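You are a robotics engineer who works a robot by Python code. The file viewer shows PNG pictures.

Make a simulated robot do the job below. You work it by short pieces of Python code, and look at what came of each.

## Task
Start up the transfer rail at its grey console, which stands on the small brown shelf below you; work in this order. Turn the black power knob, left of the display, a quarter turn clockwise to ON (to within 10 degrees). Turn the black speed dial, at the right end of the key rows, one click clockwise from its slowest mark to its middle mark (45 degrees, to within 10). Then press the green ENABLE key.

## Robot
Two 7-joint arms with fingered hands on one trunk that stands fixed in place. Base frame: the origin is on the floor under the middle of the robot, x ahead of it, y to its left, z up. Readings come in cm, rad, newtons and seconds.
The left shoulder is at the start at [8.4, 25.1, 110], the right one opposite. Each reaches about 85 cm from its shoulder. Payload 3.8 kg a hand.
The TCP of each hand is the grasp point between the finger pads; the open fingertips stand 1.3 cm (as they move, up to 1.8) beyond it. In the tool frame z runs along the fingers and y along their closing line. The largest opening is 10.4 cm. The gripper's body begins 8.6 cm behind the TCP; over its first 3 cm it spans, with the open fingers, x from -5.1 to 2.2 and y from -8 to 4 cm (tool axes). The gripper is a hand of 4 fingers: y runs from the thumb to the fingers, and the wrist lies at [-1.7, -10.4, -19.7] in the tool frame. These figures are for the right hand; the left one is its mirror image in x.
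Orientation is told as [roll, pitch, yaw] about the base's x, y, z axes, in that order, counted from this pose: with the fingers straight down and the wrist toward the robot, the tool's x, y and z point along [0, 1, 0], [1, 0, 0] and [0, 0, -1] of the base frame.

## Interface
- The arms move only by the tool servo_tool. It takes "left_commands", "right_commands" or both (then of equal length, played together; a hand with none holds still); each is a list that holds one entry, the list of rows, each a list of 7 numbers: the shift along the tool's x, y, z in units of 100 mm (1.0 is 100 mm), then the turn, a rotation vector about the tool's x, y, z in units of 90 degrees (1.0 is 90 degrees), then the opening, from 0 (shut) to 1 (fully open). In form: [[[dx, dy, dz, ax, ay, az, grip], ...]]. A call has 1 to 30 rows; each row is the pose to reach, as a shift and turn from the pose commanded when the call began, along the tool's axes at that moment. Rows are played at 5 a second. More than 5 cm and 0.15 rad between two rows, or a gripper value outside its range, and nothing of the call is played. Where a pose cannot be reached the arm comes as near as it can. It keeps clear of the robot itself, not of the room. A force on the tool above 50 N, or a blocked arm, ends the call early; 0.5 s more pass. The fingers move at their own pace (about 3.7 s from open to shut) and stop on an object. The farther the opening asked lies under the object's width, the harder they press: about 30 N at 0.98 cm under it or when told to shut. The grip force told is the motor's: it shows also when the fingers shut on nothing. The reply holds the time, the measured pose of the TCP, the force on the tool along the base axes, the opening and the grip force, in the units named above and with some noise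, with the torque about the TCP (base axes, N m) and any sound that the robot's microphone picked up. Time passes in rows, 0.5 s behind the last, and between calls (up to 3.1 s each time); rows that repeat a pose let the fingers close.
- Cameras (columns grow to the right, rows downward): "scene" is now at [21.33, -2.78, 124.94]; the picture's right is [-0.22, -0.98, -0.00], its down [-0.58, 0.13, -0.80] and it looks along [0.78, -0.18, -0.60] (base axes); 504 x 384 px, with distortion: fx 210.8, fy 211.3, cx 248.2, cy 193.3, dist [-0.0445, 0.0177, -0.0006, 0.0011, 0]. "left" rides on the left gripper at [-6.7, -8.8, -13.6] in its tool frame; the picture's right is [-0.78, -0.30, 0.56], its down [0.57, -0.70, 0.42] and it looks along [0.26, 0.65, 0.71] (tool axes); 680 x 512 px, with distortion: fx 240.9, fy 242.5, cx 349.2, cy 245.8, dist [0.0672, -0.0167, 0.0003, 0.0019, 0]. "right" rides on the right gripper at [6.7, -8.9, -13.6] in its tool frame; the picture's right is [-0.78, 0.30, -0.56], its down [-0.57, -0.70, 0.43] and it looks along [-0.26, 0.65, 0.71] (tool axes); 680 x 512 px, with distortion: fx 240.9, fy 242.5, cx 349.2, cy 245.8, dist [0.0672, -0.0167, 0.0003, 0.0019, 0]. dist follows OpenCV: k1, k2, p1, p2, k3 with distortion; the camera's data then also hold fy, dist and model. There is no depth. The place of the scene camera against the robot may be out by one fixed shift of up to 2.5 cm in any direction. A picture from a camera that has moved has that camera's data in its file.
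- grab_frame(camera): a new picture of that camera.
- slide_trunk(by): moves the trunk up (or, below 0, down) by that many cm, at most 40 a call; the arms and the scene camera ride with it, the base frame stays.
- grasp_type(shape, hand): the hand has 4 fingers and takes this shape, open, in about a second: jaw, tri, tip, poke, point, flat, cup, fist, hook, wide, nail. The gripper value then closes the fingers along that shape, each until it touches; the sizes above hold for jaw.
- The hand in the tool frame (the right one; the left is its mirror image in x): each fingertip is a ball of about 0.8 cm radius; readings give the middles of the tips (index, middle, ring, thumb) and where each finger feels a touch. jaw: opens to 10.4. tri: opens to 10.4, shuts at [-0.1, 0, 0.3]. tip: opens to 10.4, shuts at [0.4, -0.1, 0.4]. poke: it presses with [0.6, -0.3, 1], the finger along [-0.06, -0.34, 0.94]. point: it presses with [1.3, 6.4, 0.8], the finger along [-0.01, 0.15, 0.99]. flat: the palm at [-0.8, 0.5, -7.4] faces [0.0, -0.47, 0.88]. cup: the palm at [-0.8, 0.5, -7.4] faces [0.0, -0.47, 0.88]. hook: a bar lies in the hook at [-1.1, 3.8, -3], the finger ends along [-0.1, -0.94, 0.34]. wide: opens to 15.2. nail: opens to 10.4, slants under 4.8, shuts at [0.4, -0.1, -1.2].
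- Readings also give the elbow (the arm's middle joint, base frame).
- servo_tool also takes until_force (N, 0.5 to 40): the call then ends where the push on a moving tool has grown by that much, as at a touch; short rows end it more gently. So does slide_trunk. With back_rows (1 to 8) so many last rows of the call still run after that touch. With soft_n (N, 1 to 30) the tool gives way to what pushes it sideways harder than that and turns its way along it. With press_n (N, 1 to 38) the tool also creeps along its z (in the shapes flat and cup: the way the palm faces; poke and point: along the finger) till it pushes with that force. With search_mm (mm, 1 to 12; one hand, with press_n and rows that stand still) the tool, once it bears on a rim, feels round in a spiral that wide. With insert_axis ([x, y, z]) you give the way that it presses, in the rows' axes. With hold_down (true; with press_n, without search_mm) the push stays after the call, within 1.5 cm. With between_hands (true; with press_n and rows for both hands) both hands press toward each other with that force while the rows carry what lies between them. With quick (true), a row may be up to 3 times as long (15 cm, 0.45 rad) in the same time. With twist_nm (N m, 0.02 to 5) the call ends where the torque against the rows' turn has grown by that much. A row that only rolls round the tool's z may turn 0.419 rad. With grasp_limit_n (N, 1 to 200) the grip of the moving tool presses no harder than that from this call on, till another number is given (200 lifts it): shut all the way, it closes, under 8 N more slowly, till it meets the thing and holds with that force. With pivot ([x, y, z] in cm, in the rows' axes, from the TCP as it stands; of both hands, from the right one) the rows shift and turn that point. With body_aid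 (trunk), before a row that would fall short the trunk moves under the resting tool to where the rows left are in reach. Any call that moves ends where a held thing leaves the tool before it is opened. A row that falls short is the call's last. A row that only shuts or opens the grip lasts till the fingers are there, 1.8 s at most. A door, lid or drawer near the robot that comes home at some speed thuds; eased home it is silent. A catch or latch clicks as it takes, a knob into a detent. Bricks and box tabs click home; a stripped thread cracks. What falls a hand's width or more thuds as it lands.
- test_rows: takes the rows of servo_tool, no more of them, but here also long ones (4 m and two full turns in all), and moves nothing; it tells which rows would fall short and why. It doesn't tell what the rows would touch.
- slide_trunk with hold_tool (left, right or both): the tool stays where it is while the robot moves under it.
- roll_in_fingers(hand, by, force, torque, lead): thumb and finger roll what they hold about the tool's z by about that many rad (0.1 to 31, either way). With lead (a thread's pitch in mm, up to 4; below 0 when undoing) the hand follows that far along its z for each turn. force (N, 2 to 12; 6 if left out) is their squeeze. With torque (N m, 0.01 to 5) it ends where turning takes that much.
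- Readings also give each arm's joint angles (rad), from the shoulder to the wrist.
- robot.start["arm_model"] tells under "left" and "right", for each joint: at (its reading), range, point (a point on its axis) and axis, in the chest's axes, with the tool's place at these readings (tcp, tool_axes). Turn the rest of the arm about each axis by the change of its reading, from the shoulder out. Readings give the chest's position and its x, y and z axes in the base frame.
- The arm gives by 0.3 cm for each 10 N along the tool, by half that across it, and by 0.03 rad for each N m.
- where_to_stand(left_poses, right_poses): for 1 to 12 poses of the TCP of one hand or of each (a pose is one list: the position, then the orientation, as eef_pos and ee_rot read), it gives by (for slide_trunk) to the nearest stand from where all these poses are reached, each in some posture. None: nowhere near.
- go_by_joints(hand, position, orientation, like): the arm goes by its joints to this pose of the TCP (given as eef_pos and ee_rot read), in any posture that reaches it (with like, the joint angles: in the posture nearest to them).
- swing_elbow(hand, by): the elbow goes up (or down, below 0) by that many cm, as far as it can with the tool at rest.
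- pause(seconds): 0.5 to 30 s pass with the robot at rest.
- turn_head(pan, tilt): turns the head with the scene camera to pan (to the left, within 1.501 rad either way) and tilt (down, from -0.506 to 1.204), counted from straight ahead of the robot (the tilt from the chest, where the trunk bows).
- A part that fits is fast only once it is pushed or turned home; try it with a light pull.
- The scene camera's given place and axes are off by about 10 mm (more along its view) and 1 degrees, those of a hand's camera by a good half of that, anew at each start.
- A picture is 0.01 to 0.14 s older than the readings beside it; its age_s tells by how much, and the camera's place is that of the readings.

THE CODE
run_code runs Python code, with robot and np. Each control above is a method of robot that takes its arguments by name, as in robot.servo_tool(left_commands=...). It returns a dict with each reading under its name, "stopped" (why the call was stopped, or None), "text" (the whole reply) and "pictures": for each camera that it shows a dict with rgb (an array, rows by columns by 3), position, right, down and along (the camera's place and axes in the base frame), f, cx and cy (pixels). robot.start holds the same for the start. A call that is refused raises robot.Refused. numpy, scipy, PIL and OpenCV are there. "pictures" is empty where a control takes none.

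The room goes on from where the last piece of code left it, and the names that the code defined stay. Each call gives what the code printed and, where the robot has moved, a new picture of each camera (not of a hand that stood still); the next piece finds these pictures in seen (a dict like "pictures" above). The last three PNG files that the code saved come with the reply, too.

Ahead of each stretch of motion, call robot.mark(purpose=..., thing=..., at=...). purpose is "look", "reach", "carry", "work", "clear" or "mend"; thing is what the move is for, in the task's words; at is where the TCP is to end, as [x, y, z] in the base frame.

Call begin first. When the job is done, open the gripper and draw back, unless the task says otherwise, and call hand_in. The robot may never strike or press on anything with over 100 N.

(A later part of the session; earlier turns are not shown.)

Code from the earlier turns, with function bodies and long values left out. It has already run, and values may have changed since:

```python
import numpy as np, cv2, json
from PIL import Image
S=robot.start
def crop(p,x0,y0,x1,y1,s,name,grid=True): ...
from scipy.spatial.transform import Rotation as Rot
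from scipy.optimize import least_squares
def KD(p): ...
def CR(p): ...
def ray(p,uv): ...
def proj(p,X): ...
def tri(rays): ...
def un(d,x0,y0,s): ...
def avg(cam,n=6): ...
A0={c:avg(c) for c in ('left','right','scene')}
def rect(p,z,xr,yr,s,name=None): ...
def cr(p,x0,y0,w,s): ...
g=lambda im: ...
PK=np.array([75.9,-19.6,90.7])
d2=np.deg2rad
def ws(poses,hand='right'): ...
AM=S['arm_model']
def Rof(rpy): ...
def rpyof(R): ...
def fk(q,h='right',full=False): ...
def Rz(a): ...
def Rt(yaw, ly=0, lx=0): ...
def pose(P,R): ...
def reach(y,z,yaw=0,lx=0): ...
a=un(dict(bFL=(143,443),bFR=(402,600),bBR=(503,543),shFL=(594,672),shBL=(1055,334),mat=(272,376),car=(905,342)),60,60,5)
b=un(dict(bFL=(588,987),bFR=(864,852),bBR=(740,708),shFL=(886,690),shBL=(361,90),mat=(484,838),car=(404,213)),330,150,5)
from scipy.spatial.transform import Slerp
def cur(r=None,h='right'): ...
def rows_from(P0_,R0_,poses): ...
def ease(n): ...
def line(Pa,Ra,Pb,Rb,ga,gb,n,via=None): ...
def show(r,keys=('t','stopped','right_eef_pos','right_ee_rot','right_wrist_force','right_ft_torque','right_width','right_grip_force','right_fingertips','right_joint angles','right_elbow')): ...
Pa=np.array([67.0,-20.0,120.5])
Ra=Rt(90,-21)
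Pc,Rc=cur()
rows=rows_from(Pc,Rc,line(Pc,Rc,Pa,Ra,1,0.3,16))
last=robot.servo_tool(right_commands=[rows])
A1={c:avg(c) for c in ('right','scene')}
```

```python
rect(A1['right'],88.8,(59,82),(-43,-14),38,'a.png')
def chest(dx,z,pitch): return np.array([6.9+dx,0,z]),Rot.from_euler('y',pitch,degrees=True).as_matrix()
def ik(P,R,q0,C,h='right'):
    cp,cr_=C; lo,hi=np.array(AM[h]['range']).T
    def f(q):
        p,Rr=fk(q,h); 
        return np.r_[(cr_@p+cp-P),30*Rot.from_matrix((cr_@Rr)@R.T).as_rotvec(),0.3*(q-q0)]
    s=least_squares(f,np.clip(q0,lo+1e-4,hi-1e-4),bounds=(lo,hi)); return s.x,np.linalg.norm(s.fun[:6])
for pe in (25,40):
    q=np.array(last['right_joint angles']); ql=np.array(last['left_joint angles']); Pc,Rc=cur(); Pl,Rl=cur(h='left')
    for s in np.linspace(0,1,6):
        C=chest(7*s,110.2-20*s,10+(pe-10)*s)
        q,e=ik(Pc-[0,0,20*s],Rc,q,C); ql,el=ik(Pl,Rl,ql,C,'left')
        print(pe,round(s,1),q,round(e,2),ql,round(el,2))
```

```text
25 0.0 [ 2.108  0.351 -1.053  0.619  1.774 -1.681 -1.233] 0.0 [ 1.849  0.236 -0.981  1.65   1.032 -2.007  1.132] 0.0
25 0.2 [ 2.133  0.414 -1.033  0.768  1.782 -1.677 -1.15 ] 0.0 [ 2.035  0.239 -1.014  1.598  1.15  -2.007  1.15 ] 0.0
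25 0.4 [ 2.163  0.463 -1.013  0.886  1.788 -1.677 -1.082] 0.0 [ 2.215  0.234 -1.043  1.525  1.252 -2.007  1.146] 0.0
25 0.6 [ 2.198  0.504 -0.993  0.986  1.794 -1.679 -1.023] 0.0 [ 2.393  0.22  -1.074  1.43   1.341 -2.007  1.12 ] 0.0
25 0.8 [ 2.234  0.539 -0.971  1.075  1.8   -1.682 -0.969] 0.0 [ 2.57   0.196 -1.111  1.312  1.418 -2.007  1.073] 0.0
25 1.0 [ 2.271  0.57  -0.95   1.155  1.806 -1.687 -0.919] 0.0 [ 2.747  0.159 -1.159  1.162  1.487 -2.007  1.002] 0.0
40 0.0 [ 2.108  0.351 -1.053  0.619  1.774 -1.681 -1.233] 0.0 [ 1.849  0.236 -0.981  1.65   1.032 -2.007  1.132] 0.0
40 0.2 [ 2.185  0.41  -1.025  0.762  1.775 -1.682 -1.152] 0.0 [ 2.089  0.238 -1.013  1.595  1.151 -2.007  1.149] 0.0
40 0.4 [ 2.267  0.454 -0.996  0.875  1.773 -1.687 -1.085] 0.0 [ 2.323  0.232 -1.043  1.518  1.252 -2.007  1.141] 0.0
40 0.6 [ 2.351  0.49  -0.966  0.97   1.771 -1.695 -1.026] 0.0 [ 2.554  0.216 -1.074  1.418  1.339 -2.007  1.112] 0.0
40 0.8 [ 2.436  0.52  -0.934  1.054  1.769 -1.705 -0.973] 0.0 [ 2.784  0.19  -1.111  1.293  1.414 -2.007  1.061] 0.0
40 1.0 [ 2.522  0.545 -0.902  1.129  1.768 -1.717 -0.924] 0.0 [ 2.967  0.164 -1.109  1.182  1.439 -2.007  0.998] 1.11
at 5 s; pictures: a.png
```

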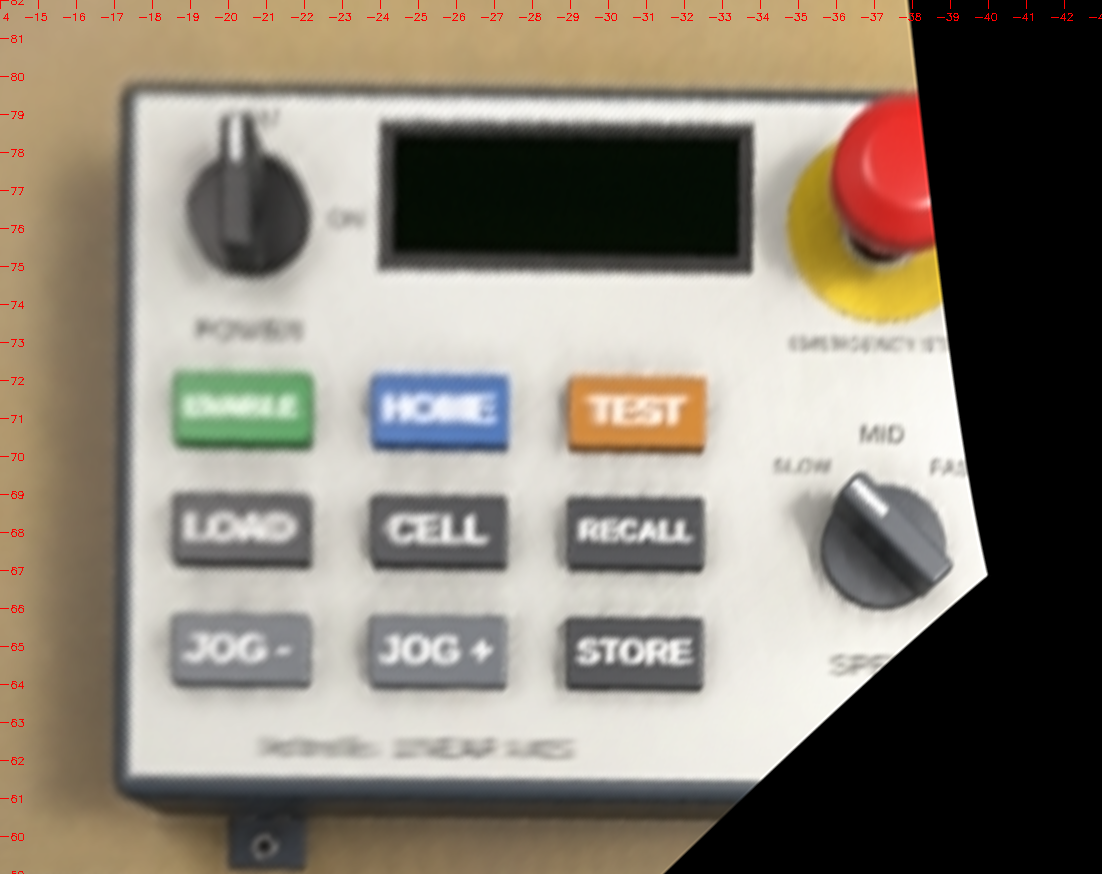

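```python
robot.mark(purpose="reach",thing="black power knob",at=[75.9,-19.6,90.7])
last=robot.slide_trunk(by=-20,hold_tool='left'); show(last)
A2={c:avg(c) for c in ('right','scene','left')}; r2=last
```

```text
t: 9.2
left_eef_pos: [54.83, 4.76, 112.64]
left_ee_rot: [0.005, 0.001, 0.001]
left_wrist_force: [-0.6, -0.4, -0.5]
left_ft_torque: [0.02, -0.01, 0.0]
left_width: 10.36
left_grip_force: 0.1
left_shape: jaw
left_fingertips: [[-1.21, 5.93, 0.25], [1.1, 6.07, 0.44], [3.48, 5.95, -0.02], [-0.03, -5.96, 0.09]]
left_joint angles: [2.768, 0.188, -1.164, 1.23, 1.553, -2.021, 1.065]
left_elbow: [38.77, 28.25, 112.86]
right_eef_pos: [66.68, -19.93, 100.82]
right_ee_rot: [-0.363, -0.001, 1.568]
right_wrist_force: [0.5, -0.2, 0.6]
right_ft_torque: [0.0, 0.01, -0.01]
right_width: 2.9
right_grip_force: 0.1
right_shape: tri
right_fingertips: [[0.93, 2.28, 0.38], [-1.09, 2.33, 0.41], [-2.96, -0.72, -5.37], [0.02, -2.45, 0.36]]
right_joint angles: [2.065, 0.414, -0.464, 1.264, 1.471, -1.967, -0.819]
right_elbow: [46.86, -36.81, 94.26]
trunk travel left (down, up): [-5.3, 70.3]
chest position: [15.6, 0.04, 89.97]
chest axes: [[0.9128, 0.0002, -0.4084], [0.0, 1.0, 0.0005], [0.4084, -0.0005, 0.9128]]
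head pan, tilt: [-0.223, 0.639]
at 9 s; pictures: scene, right
```

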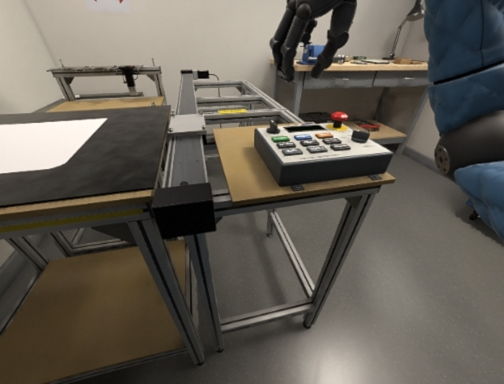

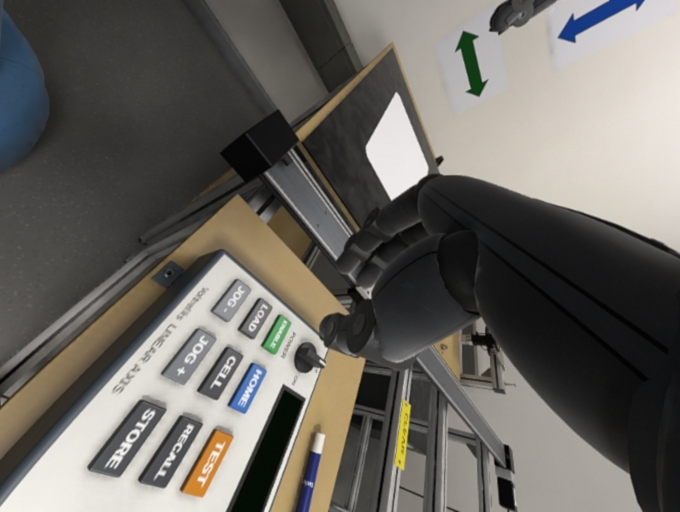

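```python
V={'L0':A0['left'],'R0':A0['right'],'S0':A0['scene'],'R1':A1['right'],'R2':A2['right'],'S2':A2['scene'],'L2':A2['left']}
for k,p in V.items(): print(k,p['position'],p['along'])
def patch(p,c,z,hx,hy,s=20):
    xs=c[0]+np.arange(hx*s,-hx*s-1,-1)/s; ys=c[1]+np.arange(hy*s,-hy*s-1,-1)/s
    Y,X=np.meshgrid(ys,xs); Pw=np.stack([X,Y,np.full_like(X,z)],-1).reshape(-1,3)
    uv=proj(p,Pw).reshape(X.shape+(2,)).astype(np.float32)
    return cv2.remap(p['rgb'],uv[...,0],uv[...,1],cv2.INTER_CUBIC)
rect(A2['right'],88.8,(59,82),(-43,-14),38,'a.png')
crop(A1['right'],130,0,600,380,2.5,'b.png',grid=False)
crop(A2['right'],130,0,600,380,2.5,'c.png',grid=False)
```

```text
L0 [ 46.05  -2.05 126.09] [ 0.648  0.265 -0.714]
R0 [ 28.7  -26.86 135.42] [ 0.648 -0.264 -0.715]
S0 [ 21.33  -2.78 124.94] [ 0.781 -0.177 -0.599]
R1 [ 55.78 -28.77 131.01] [ 0.505  0.648 -0.57 ]
R2 [ 55.54 -28.67 111.15] [ 0.503  0.648 -0.572]
S2 [ 32.71  -2.7  103.78] [ 0.779 -0.177 -0.601]
L2 [ 45.86  -2.03 126.26] [ 0.648  0.264 -0.715]
at 9 s; pictures: a.png, b.png, c.png
```

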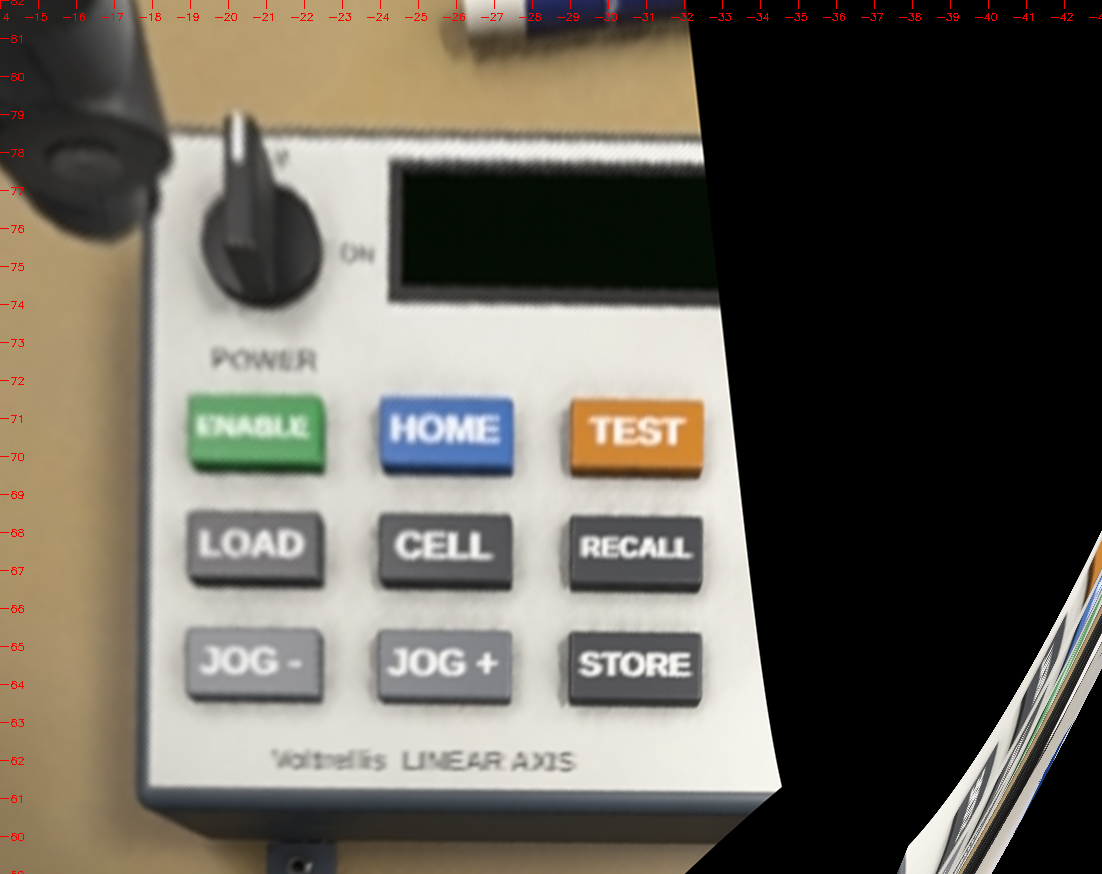

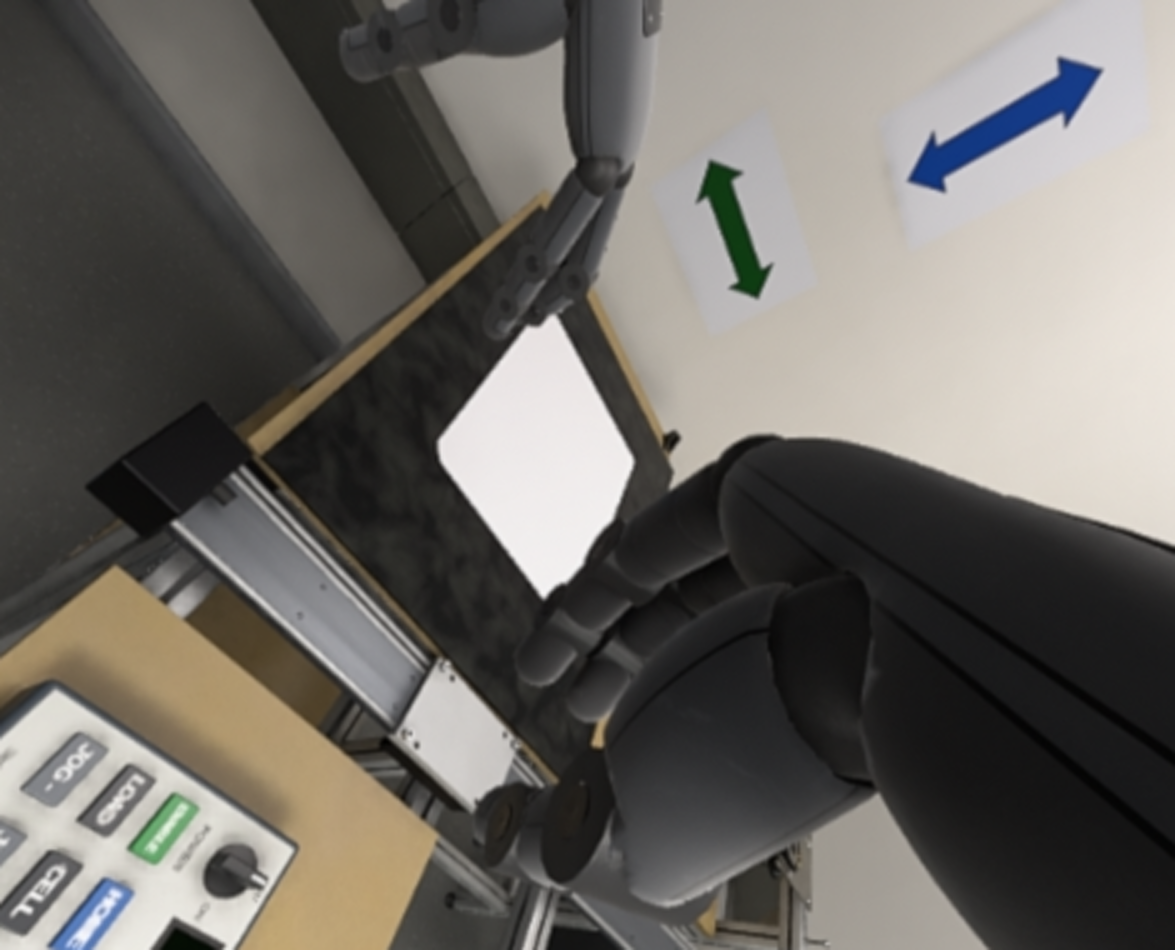

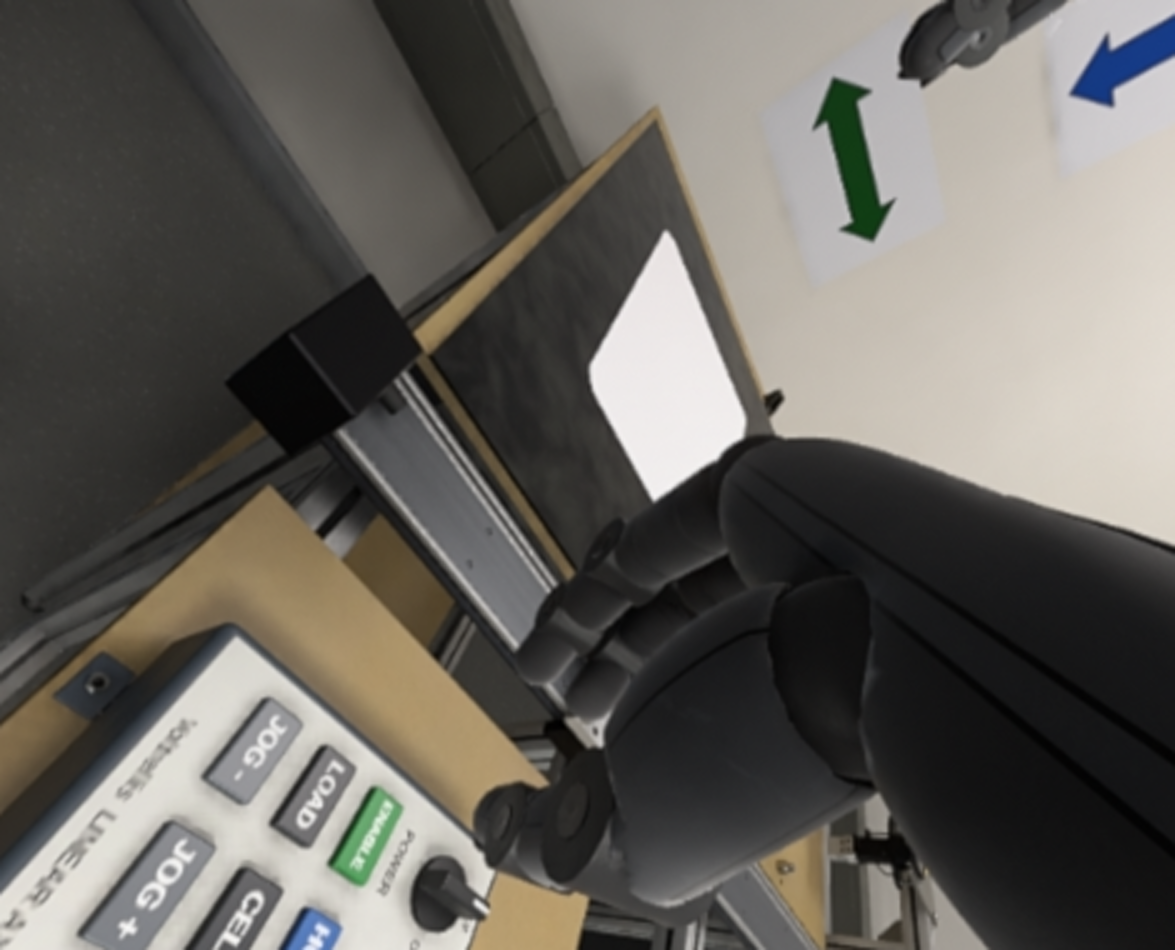

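```python
def fromrect(p,d,z=88.8): return {k:proj(p,[82-v[1]/38,-14-v[0]/38,z])[0] for k,v in d.items()}
keys=['green','blue','orange','load','cell','recall','jm','jp','store']
OB={}
OB['R1']=fromrect(V['R1'],dict(zip(keys,[(241,406),(440,409),(637,410),(240,527),(438,530),(636,531),(239,650),(437,651),(635,652)]))|dict(dBL=(381,120),dBR=(755,124),dFR=(753,272),dFL=(378,271),POWER=(249,329),ON=(346,218),MID=(882,433),bolt=(264,846)))
OB['R2']=fromrect(V['R2'],dict(zip(keys,[(253,427),(445,430),(637,432),(252,544),(444,546),(636,547),(251,661),(443,663),(635,665)]))|dict(dBL=(390,156),dFL=(388,302),POWER=(264,360),ON=(357,254),bolt=(298,865)))
OB['L0']=fromrect(V['L0'],dict(zip(keys,[(219,413),(418,415),(616,417),(218,535),(417,537),(615,539),(217,657),(416,659),(615,660)]))|dict(dBL=(344,131),dBR=(724,134),dFR=(722,285),dFL=(342,284),POWER=(216,343),ON=(313,232),MID=(849,445)))
OB['R0']=fromrect(V['R0'],dict(zip(keys,[(211,406),(410,409),(609,412),(210,528),(409,531),(608,533),(209,653),(408,655),(607,657)]))|dict(dBL=(348,125),dBR=(727,128),dFR=(725,279),dFL=(347,277),POWER=(218,336),ON=(317,225)))
OB['L0'].update(un(dict(bolt=(654,1013)),460,30,5)); OB['R0'].update(un(dict(bolt=(126,536)),220,150,7))
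OB['R0'].update(un(dict(bFL=(143,443),bFR=(402,600),shFL=(594,672),shBL=(1055,334),mat=(272,376),s1=(591,360),s2=(671,419)),60,60,5))
OB['L0'].update(un(dict(bFL=(588,987),bFR=(864,852),shFL=(886,690),shBL=(361,90),mat=(484,838),s1=(429,542),s2=(512,488)),330,150,5))
OB['R1'].update(un(dict(bFL=(205,401),shFL=(115,566),shBL=(437,834),mat=(259,456),s1=(323,587),s2=(300,615),g1=(711,159),g2=(759,298),b1=(907,181),tab=(546,192)),130,0,2.5))
OB['R2'].update(un(dict(bFL=(370,273),bFR=(291,330),shFL=(270,485),mat=(430,355),s1=(489,532),s2=(470,564),g1=(834,77),g2=(873,241),b1=(1069,95),tab=(657,106)),130,0,2.5))
def corr(p,m,e=np.zeros(6)):
    q=dict(p); R=CR(p); R2=Rot.from_rotvec(e[3:]).as_matrix()@R@Rot.from_rotvec(m[3:6]).as_matrix()
    q['position']=np.array(p['position'])+R@m[:3]+e[:3]; q['right'],q['down'],q['along']=R2.T
    return q
def BA(OB,verbose=True):
    vs=list(OB); names=sorted({k for v in vs for k in OB[v] if sum(k in OB[w] for w in vs)>1})
    Xi=np.array([tri([ray(V[v],OB[v][k]) for v in vs if k in OB[v]])[0] for k in names])
    ki=[names.index(k) for k in keys]
    def unpack(x): return {'L':x[:6],'R':x[6:12],'S':x[12:18]},x[18:18+6*len(vs)].reshape(-1,6),x[18+6*len(vs):].reshape(-1,3)
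    def f(x):
        M,E,X=unpack(x); r=[M['L']/([.35]*3+[.007]*3),M['R']/([.35]*3+[.007]*3),M['S']/([1.5]*3+[.014]*3),(E/([.07]*3+[.0015]*3)).ravel()]
        for i,v in enumerate(vs):
            ks=[k for k in names if k in OB[v]]
            w=np.array([0.3 if k in keys else 0.6 for k in ks])[:,None]
            r.append(((proj(corr(V[v],M[v[0]],E[i]),X[[names.index(k) for k in ks]])-np.array([OB[v][k] for k in ks]))/w).ravel())
        r.append((X[ki,2]-X[ki,2].mean())/0.02)
        return np.concatenate(r)
    s=least_squares(f,np.r_[np.zeros(18+6*len(vs)),Xi.ravel()],loss='soft_l1',x_scale='jac')
    M,E,X=unpack(s.x); sd=np.sqrt(np.diag(np.linalg.pinv(s.jac.T@s.jac))); Ms,_,Xs=unpack(sd)
    if verbose:
        print('rms',np.sqrt(np.mean(s.fun**2)),np.abs(s.fun).max()); print(M,Ms); print(E)
        for k,x,e in zip(names,X,Xs): print(k,x,e)
    return M,{v:corr(V[v],M[v[0]],E[i]) for i,v in enumerate(vs)},dict(zip(names,X))
M,VC,XW=BA(OB)
```

```text
rms 0.3320429160517885 1.3265886267766387
{'L': array([-0.297, -0.075,  0.278,  0.002, -0.002,  0.001]), 'R': array([ 0.464,  0.083,  0.107, -0.004,  0.001, -0.004]), 'S': array([-0.,  0., -0., -0.,  0.,  0.])} {'L': array([0.227, 0.218, 0.309, 0.004, 0.004, 0.005]), 'R': array([0.275, 0.184, 0.269, 0.004, 0.003, 0.004]), 'S': array([1.5  , 1.5  , 1.5  , 0.014, 0.014, 0.014])}
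[[-0.038 -0.005 -0.001  0.     0.001  0.001]
 [ 0.029  0.013  0.008 -0.    -0.001  0.   ]
 [ 0.01   0.008  0.     0.    -0.    -0.   ]
 [-0.004 -0.016 -0.007 -0.     0.    -0.001]]
MID [ 71.797 -37.627  87.091] [0.24  0.187 0.404]
ON [ 77.659 -22.853  87.149] [0.23  0.18  0.396]
POWER [ 74.602 -20.182  87.151] [0.21  0.168 0.393]
b1 [ 90.292 104.968 132.38 ] [0.893 2.337 0.507]
bFL [55.066  5.093 86.684] [0.148 0.176 0.401]
bFR [55.031 -3.21  86.915] [0.132 0.148 0.387]
blue [ 72.259 -25.443  87.614] [0.197 0.16  0.371]
bolt [ 60.868 -19.742  82.442] [0.155 0.13  0.397]
cell [ 68.966 -25.409  87.616] [0.185 0.15  0.37 ]
dBL [ 80.506 -23.782  87.068] [0.247 0.191 0.401]
dBR [ 80.269 -34.105  87.222] [0.266 0.207 0.413]
dFL [ 76.303 -23.718  87.065] [0.223 0.175 0.395]
dFR [ 76.156 -34.045  87.231] [0.248 0.193 0.407]
g1 [ 71.642 106.408 106.247] [0.707 2.527 0.575]
g2 [ 96.654 106.301 106.392] [1.067 2.817 0.591]
green [ 72.336 -20.041  87.614] [0.186 0.156 0.37 ]
jm [ 65.714 -19.987  87.614] [0.163 0.136 0.37 ]
jp [ 65.663 -25.379  87.616] [0.175 0.141 0.37 ]
load [ 69.032 -20.014  87.614] [0.174 0.146 0.37 ]
mat [60.208  5.53  86.503] [0.163 0.184 0.405]
orange [ 72.22  -30.837  87.61 ] [0.212 0.168 0.371]
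recall [ 68.937 -30.806  87.614] [0.201 0.158 0.371]
s1 [71.335  2.114 84.67 ] [0.207 0.21  0.422]
s2 [71.249 -1.543 84.786] [0.198 0.193 0.414]
shBL [97.494 -7.229 81.991] [0.472 0.296 0.536]
shFL [59.856 -6.842 81.902] [0.146 0.155 0.421]
store [ 65.62  -30.776  87.615] [0.191 0.151 0.371]
tab [59.608 82.597 86.719] [0.526 2.31  0.839]
at 9 s; pictures: none, as the robot has not moved
```

```python
def knob_lines(c,ang,zp,rd=1.6,hd=0.45,L=1.6,w=0.42,H=2.05):
    t=np.linspace(0,2*np.pi,41); Ls=[]
    for z in (zp+hd,): Ls.append(np.c_[c[0]+rd*np.cos(t),c[1]+rd*np.sin(t),np.full_like(t,z)])
    u=np.array([np.cos(d2(ang)),np.sin(d2(ang)),0]);v=np.array([-u[1],u[0],0])
    cs=[np.array([c[0],c[1],zp])+a*L*u+b*w*v for a,b in ((1,1),(1,-1),(-1,-1),(-1,1),(1,1))]
    Ls.append(np.array(cs)+[0,0,H])
    for q in cs[:4]: Ls.append(np.array([q+[0,0,hd],q+[0,0,H]]))
    return Ls
def overlay(p,Ls,ctr,w,s,balls=(),gam=0.55):
    u=proj(p,ctr)[0]; x0=int(np.clip(u[0]-w/2,0,p['rgb'].shape[1]-w)); y0=int(np.clip(u[1]-w/2,0,p['rgb'].shape[0]-w))
    im=cr(p,x0,y0,w,s); im=(255*(im/255.)**gam).astype(np.uint8)
    T=lambda X:((proj(p,X)-[x0,y0]+.5)*s).round().astype(np.int32)
    for l in Ls: cv2.polylines(im,[T(l)],False,(255,0,0),1,cv2.LINE_AA)
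    for b in balls:
        d=b-p['position'];d/=np.linalg.norm(d); e1=np.cross(d,[0,0,1]);e1/=np.linalg.norm(e1);e2=np.cross(d,e1);t=np.linspace(0,2*np.pi,31)
        cv2.polylines(im,[T(b+0.8*(np.outer(np.cos(t),e1)+np.outer(np.sin(t),e2)))],False,(0,255,0),1,cv2.LINE_AA)
    return im
def tips(r,h='right'):
    P,R=cur(r,h); return P+np.array(r[h+'_fingertips'])@R.T
ZP=87.15
pk=np.array([77.65,-20.2,ZP]); sd=np.array([68.9,-37.6,ZP])
Lp=knob_lines(pk,-0.5,ZP); Ld=knob_lines(sd,44.5,ZP)
im=np.vstack([np.hstack([overlay(VC[v],Lp,pk+[0,0,1],50,10) for v in ('R1','R2','L0')]),np.hstack([overlay(VC['R0'],Lp,pk+[0,0,1],50,10),overlay(VC['R1'],Ld,sd+[0,0,1],100,5),overlay(VC['R0'],Ld,sd+[0,0,1],50,10)])])
Image.fromarray(im).save('a.png')
im=np.vstack([np.hstack([overlay(p,[],cur(r2)[0],140,5,tips(r2)[[0,1,3]],0.45) for p in (V['R2'],VC['R2'])])])
Image.fromarray(im).save('b.png')
```

```text
at 9 s; pictures: a.png, b.png
```

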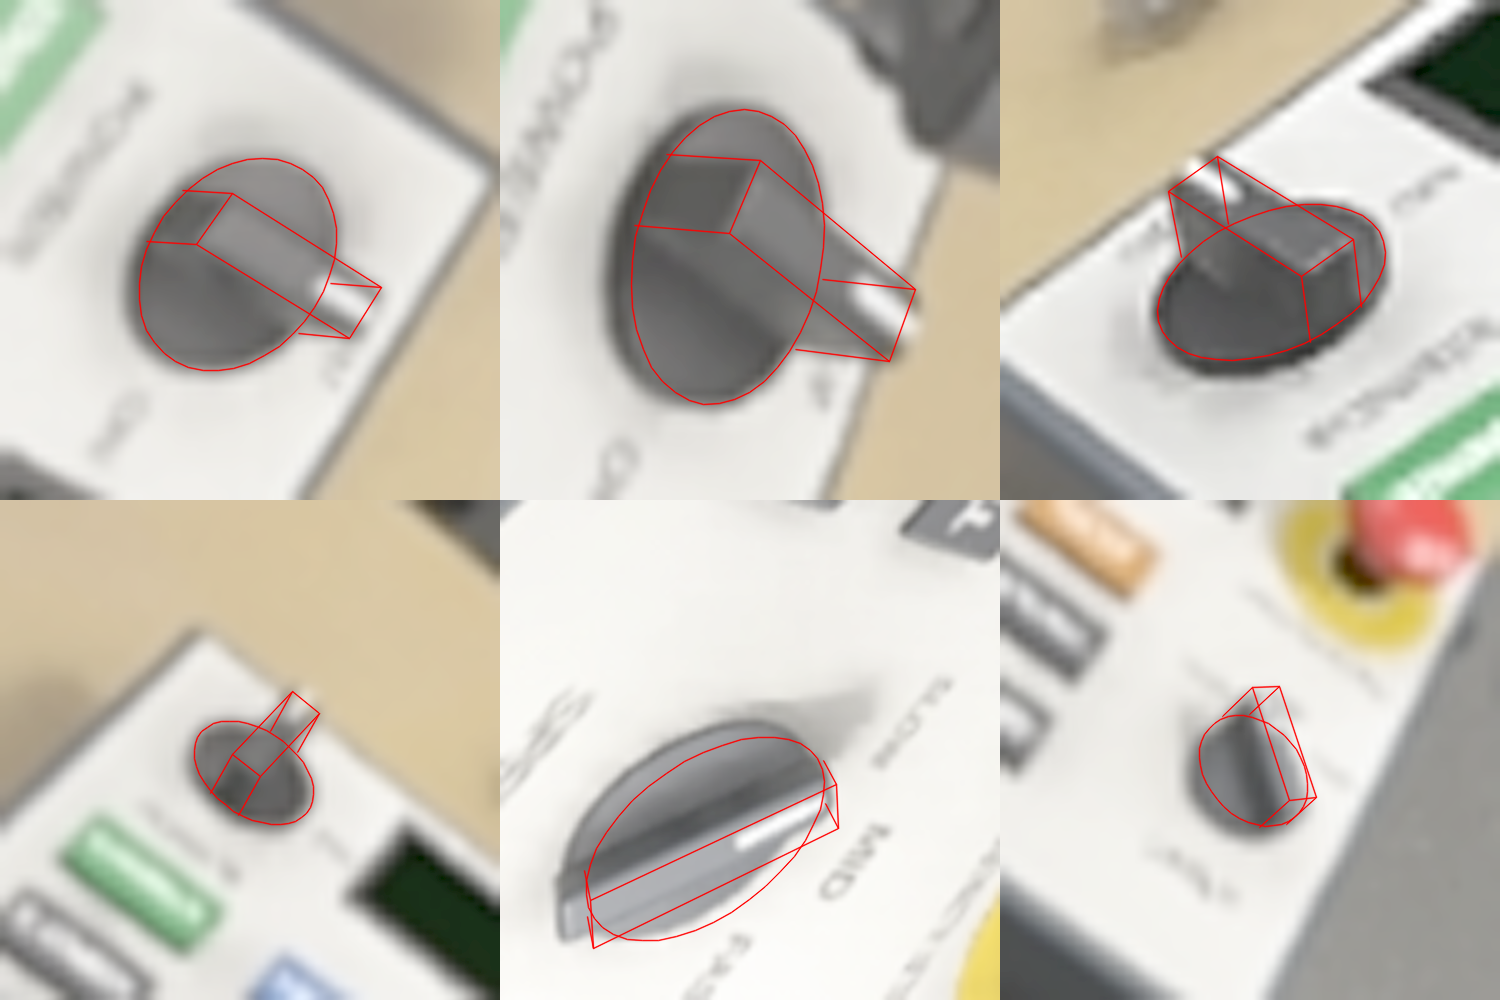

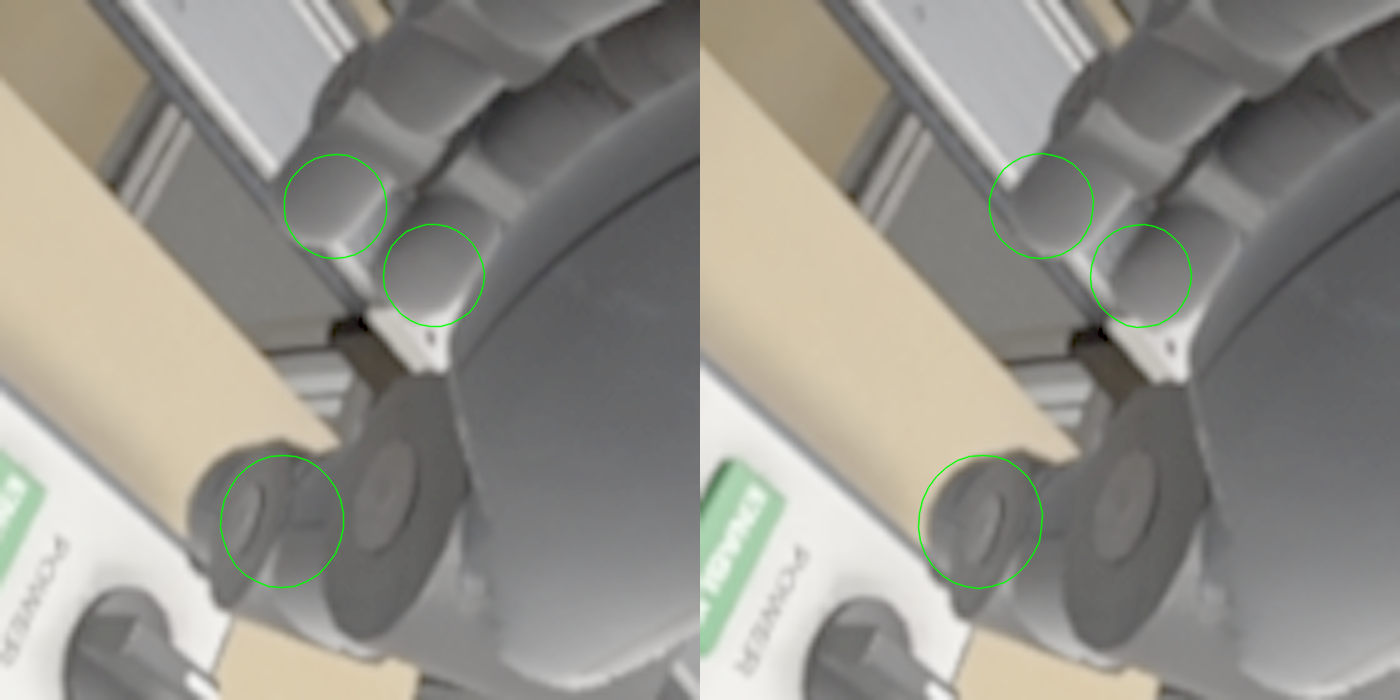

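```python
def grasp_pose(c,yaw,ly,clear=0.1,along=0.0):
    R=Rt(yaw,ly); T=np.array([[0.75,1.2,0.4],[-1.1,1.2,0.4],[0,-1.3,0.3]])@R.T
    mid=(T[:2].mean(0)+T[2])/2
    u=R[:,0]*[1,1,0]; u/=np.linalg.norm(u)
    P=np.array([c[0]-mid[0],c[1]-mid[1],c[2]+0.45+0.8+clear-T[:,2].min()])+along*u
    return P,R
def arc(P,R,c,angs,gp):
    return [(np.array(c)+Rz(a)@(P-np.array(c)),Rz(a)@R,gp) for a in angs]
Cn=(np.array(last['chest position']),np.array(last['chest axes']).T)
Pc,Rc=cur()
p,R=fk(last['right_joint angles']); print(Cn[1]@p+Cn[0],Pc)
for ly in (-8,-11,-14,-17,-21,-25):
    Pg,Rg=grasp_pose(pk,89.5,ly)
    ps=line(Pc,Rc,Pg,Rg,.3,.3,8,via=Pg+[-1,0,7])+arc(Pg,Rg,pk,np.linspace(-8,-100,13),.3)
    print(ly,Pg,robot.test_rows(right_commands=[rows_from(Pc,Rc,ps)])['text'])
    q=np.array(last['right_joint angles'])
    for i,(P,R,_) in enumerate(ps):
        q,e=ik(P,R,q,Cn)
        if i in (7,13,20): print('   ',i,q,round(e,2))
```

```text
[ 66.201 -19.71  101.114] [ 66.68 -19.93 100.82]
-8 [ 77.515 -20.149  89.   ] right hand would fall short: row 8 (row 8: the arm is stretched; short by 0.9 cm and 0.017 rad; another posture of the arm reaches the last pose; with body_aid the robot looks for a place from which the rows are in reach)
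right fingertips at the last pose, as now bent (base frame): [[80.4, -19.6, 88.5], [80.0, -21.6, 88.8], [76.8, -22.1, 94.8], [75.6, -19.6, 88.7]]
    7 [ 2.229  0.146 -0.64   0.191  1.307 -1.782 -1.434] 0.28
    13 [ 2.33   0.039 -0.788  0.035  1.136 -1.48  -0.777] 5.15
    20 [ 2.346 -0.128 -1.068  0.035  0.807 -1.482  0.265] 5.92
-11 [ 77.498 -20.149  89.036] every row is in reach
right fingertips at the last pose, as now bent (base frame): [[80.4, -19.6, 88.5], [80.0, -21.5, 88.9], [76.9, -21.7, 94.9], [75.6, -19.6, 88.7]]
    7 [ 2.117  0.229 -0.612  0.484  1.327 -1.789 -1.314] 0.0
    13 [ 1.908  0.377 -0.647  1.17   1.014 -1.659 -0.288] 0.0
    20 [ 1.972  0.252 -0.81   1.166  0.54  -1.893  0.566] 0.0
-14 [ 77.481 -20.149  89.07 ] every row is in reach
right fingertips at the last pose, as now bent (base frame): [[80.4, -19.6, 88.5], [80.0, -21.5, 88.9], [76.9, -21.4, 95.0], [75.6, -19.6, 88.7]]
    7 [ 2.05   0.278 -0.594  0.657  1.335 -1.775 -1.257] 0.0
    13 [ 1.896  0.381 -0.652  1.218  0.977 -1.658 -0.287] 0.0
    20 [ 1.979  0.23  -0.823  1.144  0.501 -1.908  0.535] 0.0
-17 [ 77.464 -20.148  89.102] every row is in reach
right fingertips at the last pose, as now bent (base frame): [[80.4, -19.6, 88.5], [80.0, -21.5, 89.0], [77.0, -21.1, 95.1], [75.6, -19.6, 88.8]]
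    7 [ 2.001  0.313 -0.579  0.783  1.335 -1.753 -1.226] 0.0
    13 [ 1.884  0.384 -0.657  1.263  0.938 -1.658 -0.287] 0.0
    20 [ 1.986  0.207 -0.835  1.123  0.462 -1.921  0.503] 0.0
-21 [ 77.443 -20.148  89.142] every row is in reach
right fingertips at the last pose, as now bent (base frame): [[80.4, -19.7, 88.4], [80.0, -21.5, 89.2], [77.1, -20.7, 95.2], [75.6, -19.6, 88.8]]
    7 [ 1.946  0.351 -0.562  0.919  1.331 -1.72  -1.2  ] 0.0
    13 [ 1.868  0.387 -0.664  1.322  0.885 -1.658 -0.289] 0.0
    20 [ 1.992  0.177 -0.85   1.093  0.408 -1.937  0.46 ] 0.0
-25 [ 77.423 -20.148  89.179] every row is in reach
right fingertips at the last pose, as now bent (base frame): [[80.4, -19.7, 88.4], [80.0, -21.5, 89.3], [77.2, -20.2, 95.3], [75.6, -19.6, 88.9]]
    7 [ 1.897  0.383 -0.547  1.035  1.322 -1.683 -1.186] 0.0
    13 [ 1.85   0.388 -0.67   1.377  0.83  -1.658 -0.295] 0.0
    20 [ 1.996  0.148 -0.864  1.064  0.352 -1.95   0.416] 0.0
at 9 s; pictures: scene
```

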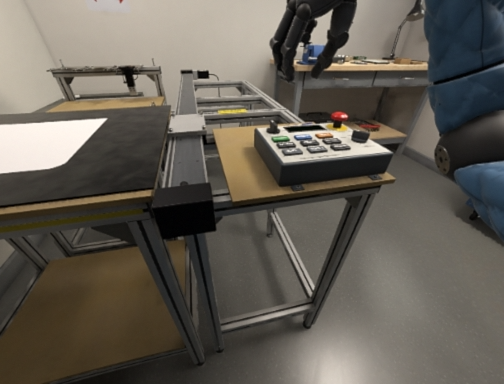

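```python
Pg,Rg=grasp_pose(pk,89.5,-14)
Pc,Rc=cur()
Pp=Pg+[0,0,2.6]
ps=line(Pc,Rc,Pp,Rg,.3,.3,9,via=Pp+[-2,0,5])
rows=rows_from(Pc,Rc,ps); print(robot.test_rows(right_commands=[rows])['text'])
robot.mark(purpose="reach",thing="black power knob",at=[float(v) for v in Pg])
last=robot.servo_tool(right_commands=[rows]); show(last)
A3={c:avg(c) for c in ('right','scene','left')}; r3=last
print(Pp,rpyof(Rg))
def views(A,r,c,ang,name='a.png'):
    L=knob_lines(c,ang,c[2]); T=tips(r)[[0,1,3]]
    Image.fromarray(np.hstack([overlay(corr(A['right'],M['R']),L,c+[0,0,2],140,5,T),overlay(corr(A['left'],M['L']),L,c+[0,0,2],70,10,T)])).save(name)
views(A3,r3,pk,-0.5)
crop(A3['scene'],240,85,320,160,10,'b.png')
```

```text
every row is in reach
right fingertips at the last pose, as now bent (base frame): [[76.9, -17.8, 91.0], [78.9, -17.8, 91.5], [79.3, -20.8, 97.6], [77.8, -22.5, 91.4]]
t: 11.4
left_eef_pos: [54.85, 4.68, 112.63]
left_ee_rot: [0.005, 0.001, 0.001]
left_wrist_force: [-0.8, 0.1, 0.5]
left_ft_torque: [0.01, 0.0, -0.02]
left_width: 10.36
left_grip_force: 0.0
left_shape: jaw
left_fingertips: [[-1.21, 5.93, 0.25], [1.1, 6.07, 0.44], [3.48, 5.95, -0.02], [-0.03, -5.96, 0.09]]
left_joint angles: [2.763, 0.192, -1.166, 1.236, 1.553, -2.019, 1.066]
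left_elbow: [39.18, 28.76, 113.21]
right_eef_pos: [77.85, -20.07, 91.68]
right_ee_rot: [-0.25, 0.006, 1.569]
right_wrist_force: [-0.4, -0.6, -0.7]
right_ft_torque: [0.0, 0.0, 0.0]
right_width: 2.9
right_grip_force: 0.0
right_shape: tri
right_fingertips: [[0.93, 2.28, 0.38], [-1.09, 2.33, 0.41], [-2.96, -0.72, -5.37], [0.02, -2.45, 0.36]]
right_joint angles: [2.161, 0.255, -0.707, 0.531, 1.419, -1.761, -1.293]
right_elbow: [47.79, -31.37, 97.39]
right joints allow a turn about the tool's z of: [3.316, 0.0]
trunk travel left (down, up): [-5.3, 70.3]
chest position: [15.63, -0.01, 90.23]
chest axes: [[0.9135, 0.0002, -0.4068], [0.0, 1.0, 0.0005], [0.4068, -0.0004, 0.9135]]
head pan, tilt: [-0.223, 0.639]
[ 77.481 -20.149  91.67 ] [-0.244  0.     1.562]
at 11 s; pictures: scene, right, a.png, b.png
```

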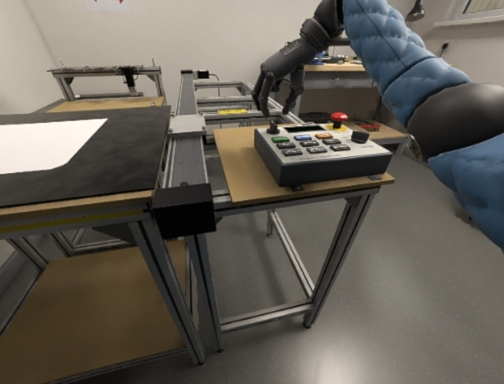

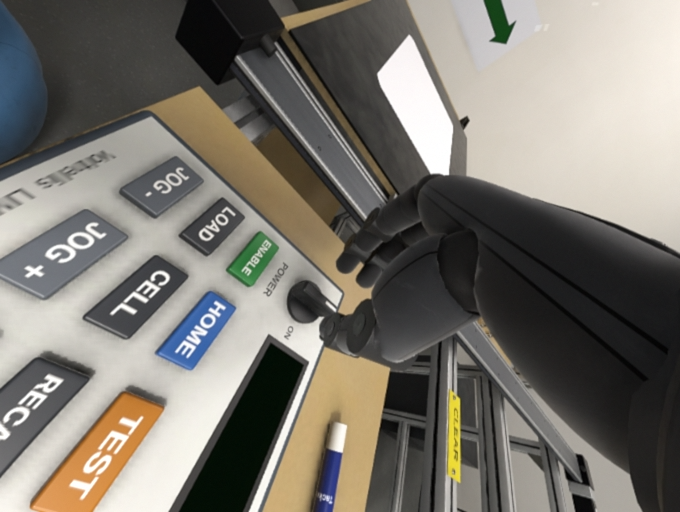

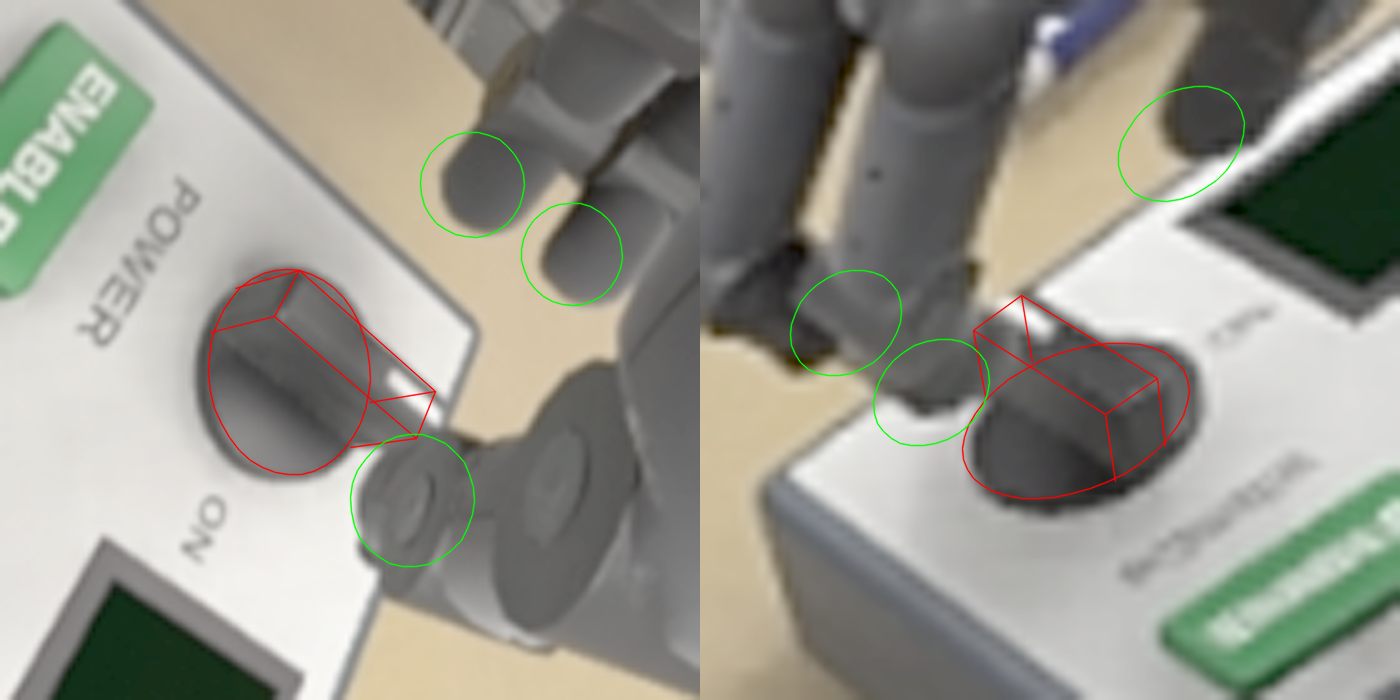

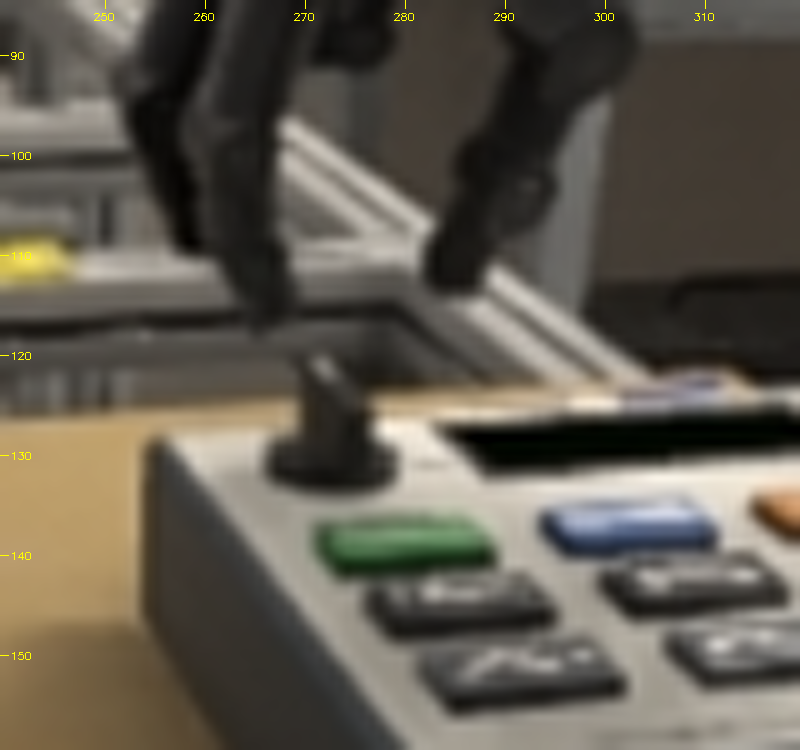

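```python
def meas(n=6,h='right'):
    L=[robot.grab_frame(camera='scene') for _ in range(n)]
    if h+'_eef_pos' not in L[0]: return cur()
    return np.mean([l[h+'_eef_pos'] for l in L],0),Rot.from_matrix([Rof(l[h+'_ee_rot']) for l in L]).mean().as_matrix()
Pc,Rc=meas(); print(Pc,rpyof(Rc))
Pg,Rg=grasp_pose(pk,89.5,-14,clear=0.05)
rows=rows_from(Pc,Rc,line(Pc,Rc,Pg,Rg,.3,.22,6))
last=robot.servo_tool(right_commands=[rows],until_force=4)
def show(r): print('\n'.join(l for l in r['text'].split('\n') if not l.startswith(('left_','chest','head','trunk'))),'\nstopped:',r['stopped'])
show(last); print(Pg)
if not last['stopped']:
    last=robot.servo_tool(right_commands=[[[0,0,0,0,0,0,0.0]]*2],grasp_limit_n=12); show(last)
A4={c:avg(c) for c in ('right','scene','left')}; r4=last
views(A4,r4,pk,-0.5)
crop(A4['scene'],240,85,320,160,10,'b.png')
```

```text
[ 77.85 -20.07  91.68] [-0.25   0.006  1.569]
t: 13.6
right_eef_pos: [77.25, -20.15, 89.04]
right_ee_rot: [-0.242, -0.004, 1.556]
right_wrist_force: [-0.5, -1.1, 0.1]
right_ft_torque: [-0.01, 0.02, -0.01]
right_width: 2.19
right_grip_force: 0.0
right_shape: tri
right_fingertips: [[0.84, 1.93, 0.4], [-1.13, 1.97, 0.42], [-2.96, -0.72, -5.37], [0.12, -2.01, 0.29]]
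right_joint angles: [2.04, 0.325, -0.679, 0.737, 1.435, -1.747, -1.203]
right_elbow: [47.7, -33.71, 93.76]
right joints allow a turn about the tool's z of: [3.316, -0.175] 
stopped: None
[ 77.481 -20.149  89.02 ]
t: 15.5
right_eef_pos: [77.24, -20.13, 88.96]
right_ee_rot: [-0.242, -0.004, 1.558]
right_wrist_force: [0.4, 1.7, 0.3]
right_mean force: [-0.28, 1.4, 0.32]
right_ft_torque: [0.05, -0.01, 0.04]
right_width: 0.42
right_grip_force: 12.0
right_shape: tri
right_fingertips: [[0.85, 1.34, 0.38], [-1.17, 1.18, 0.41], [-2.96, -0.71, -6.11], [0.06, -0.81, 0.3]]
right_touch: [[0.78, 0.65, 0.36], [-1.05, 0.75, 0.59], -, [-0.02, -0.21, 0.3]]
right_joint angles: [2.04, 0.323, -0.679, 0.738, 1.435, -1.747, -1.203]
right_elbow: [47.7, -33.71, 93.76]
right joints allow a turn about the tool's z of: [3.316, -0.175] 
stopped: None
at 16 s; pictures: scene, right, a.png, b.png
```

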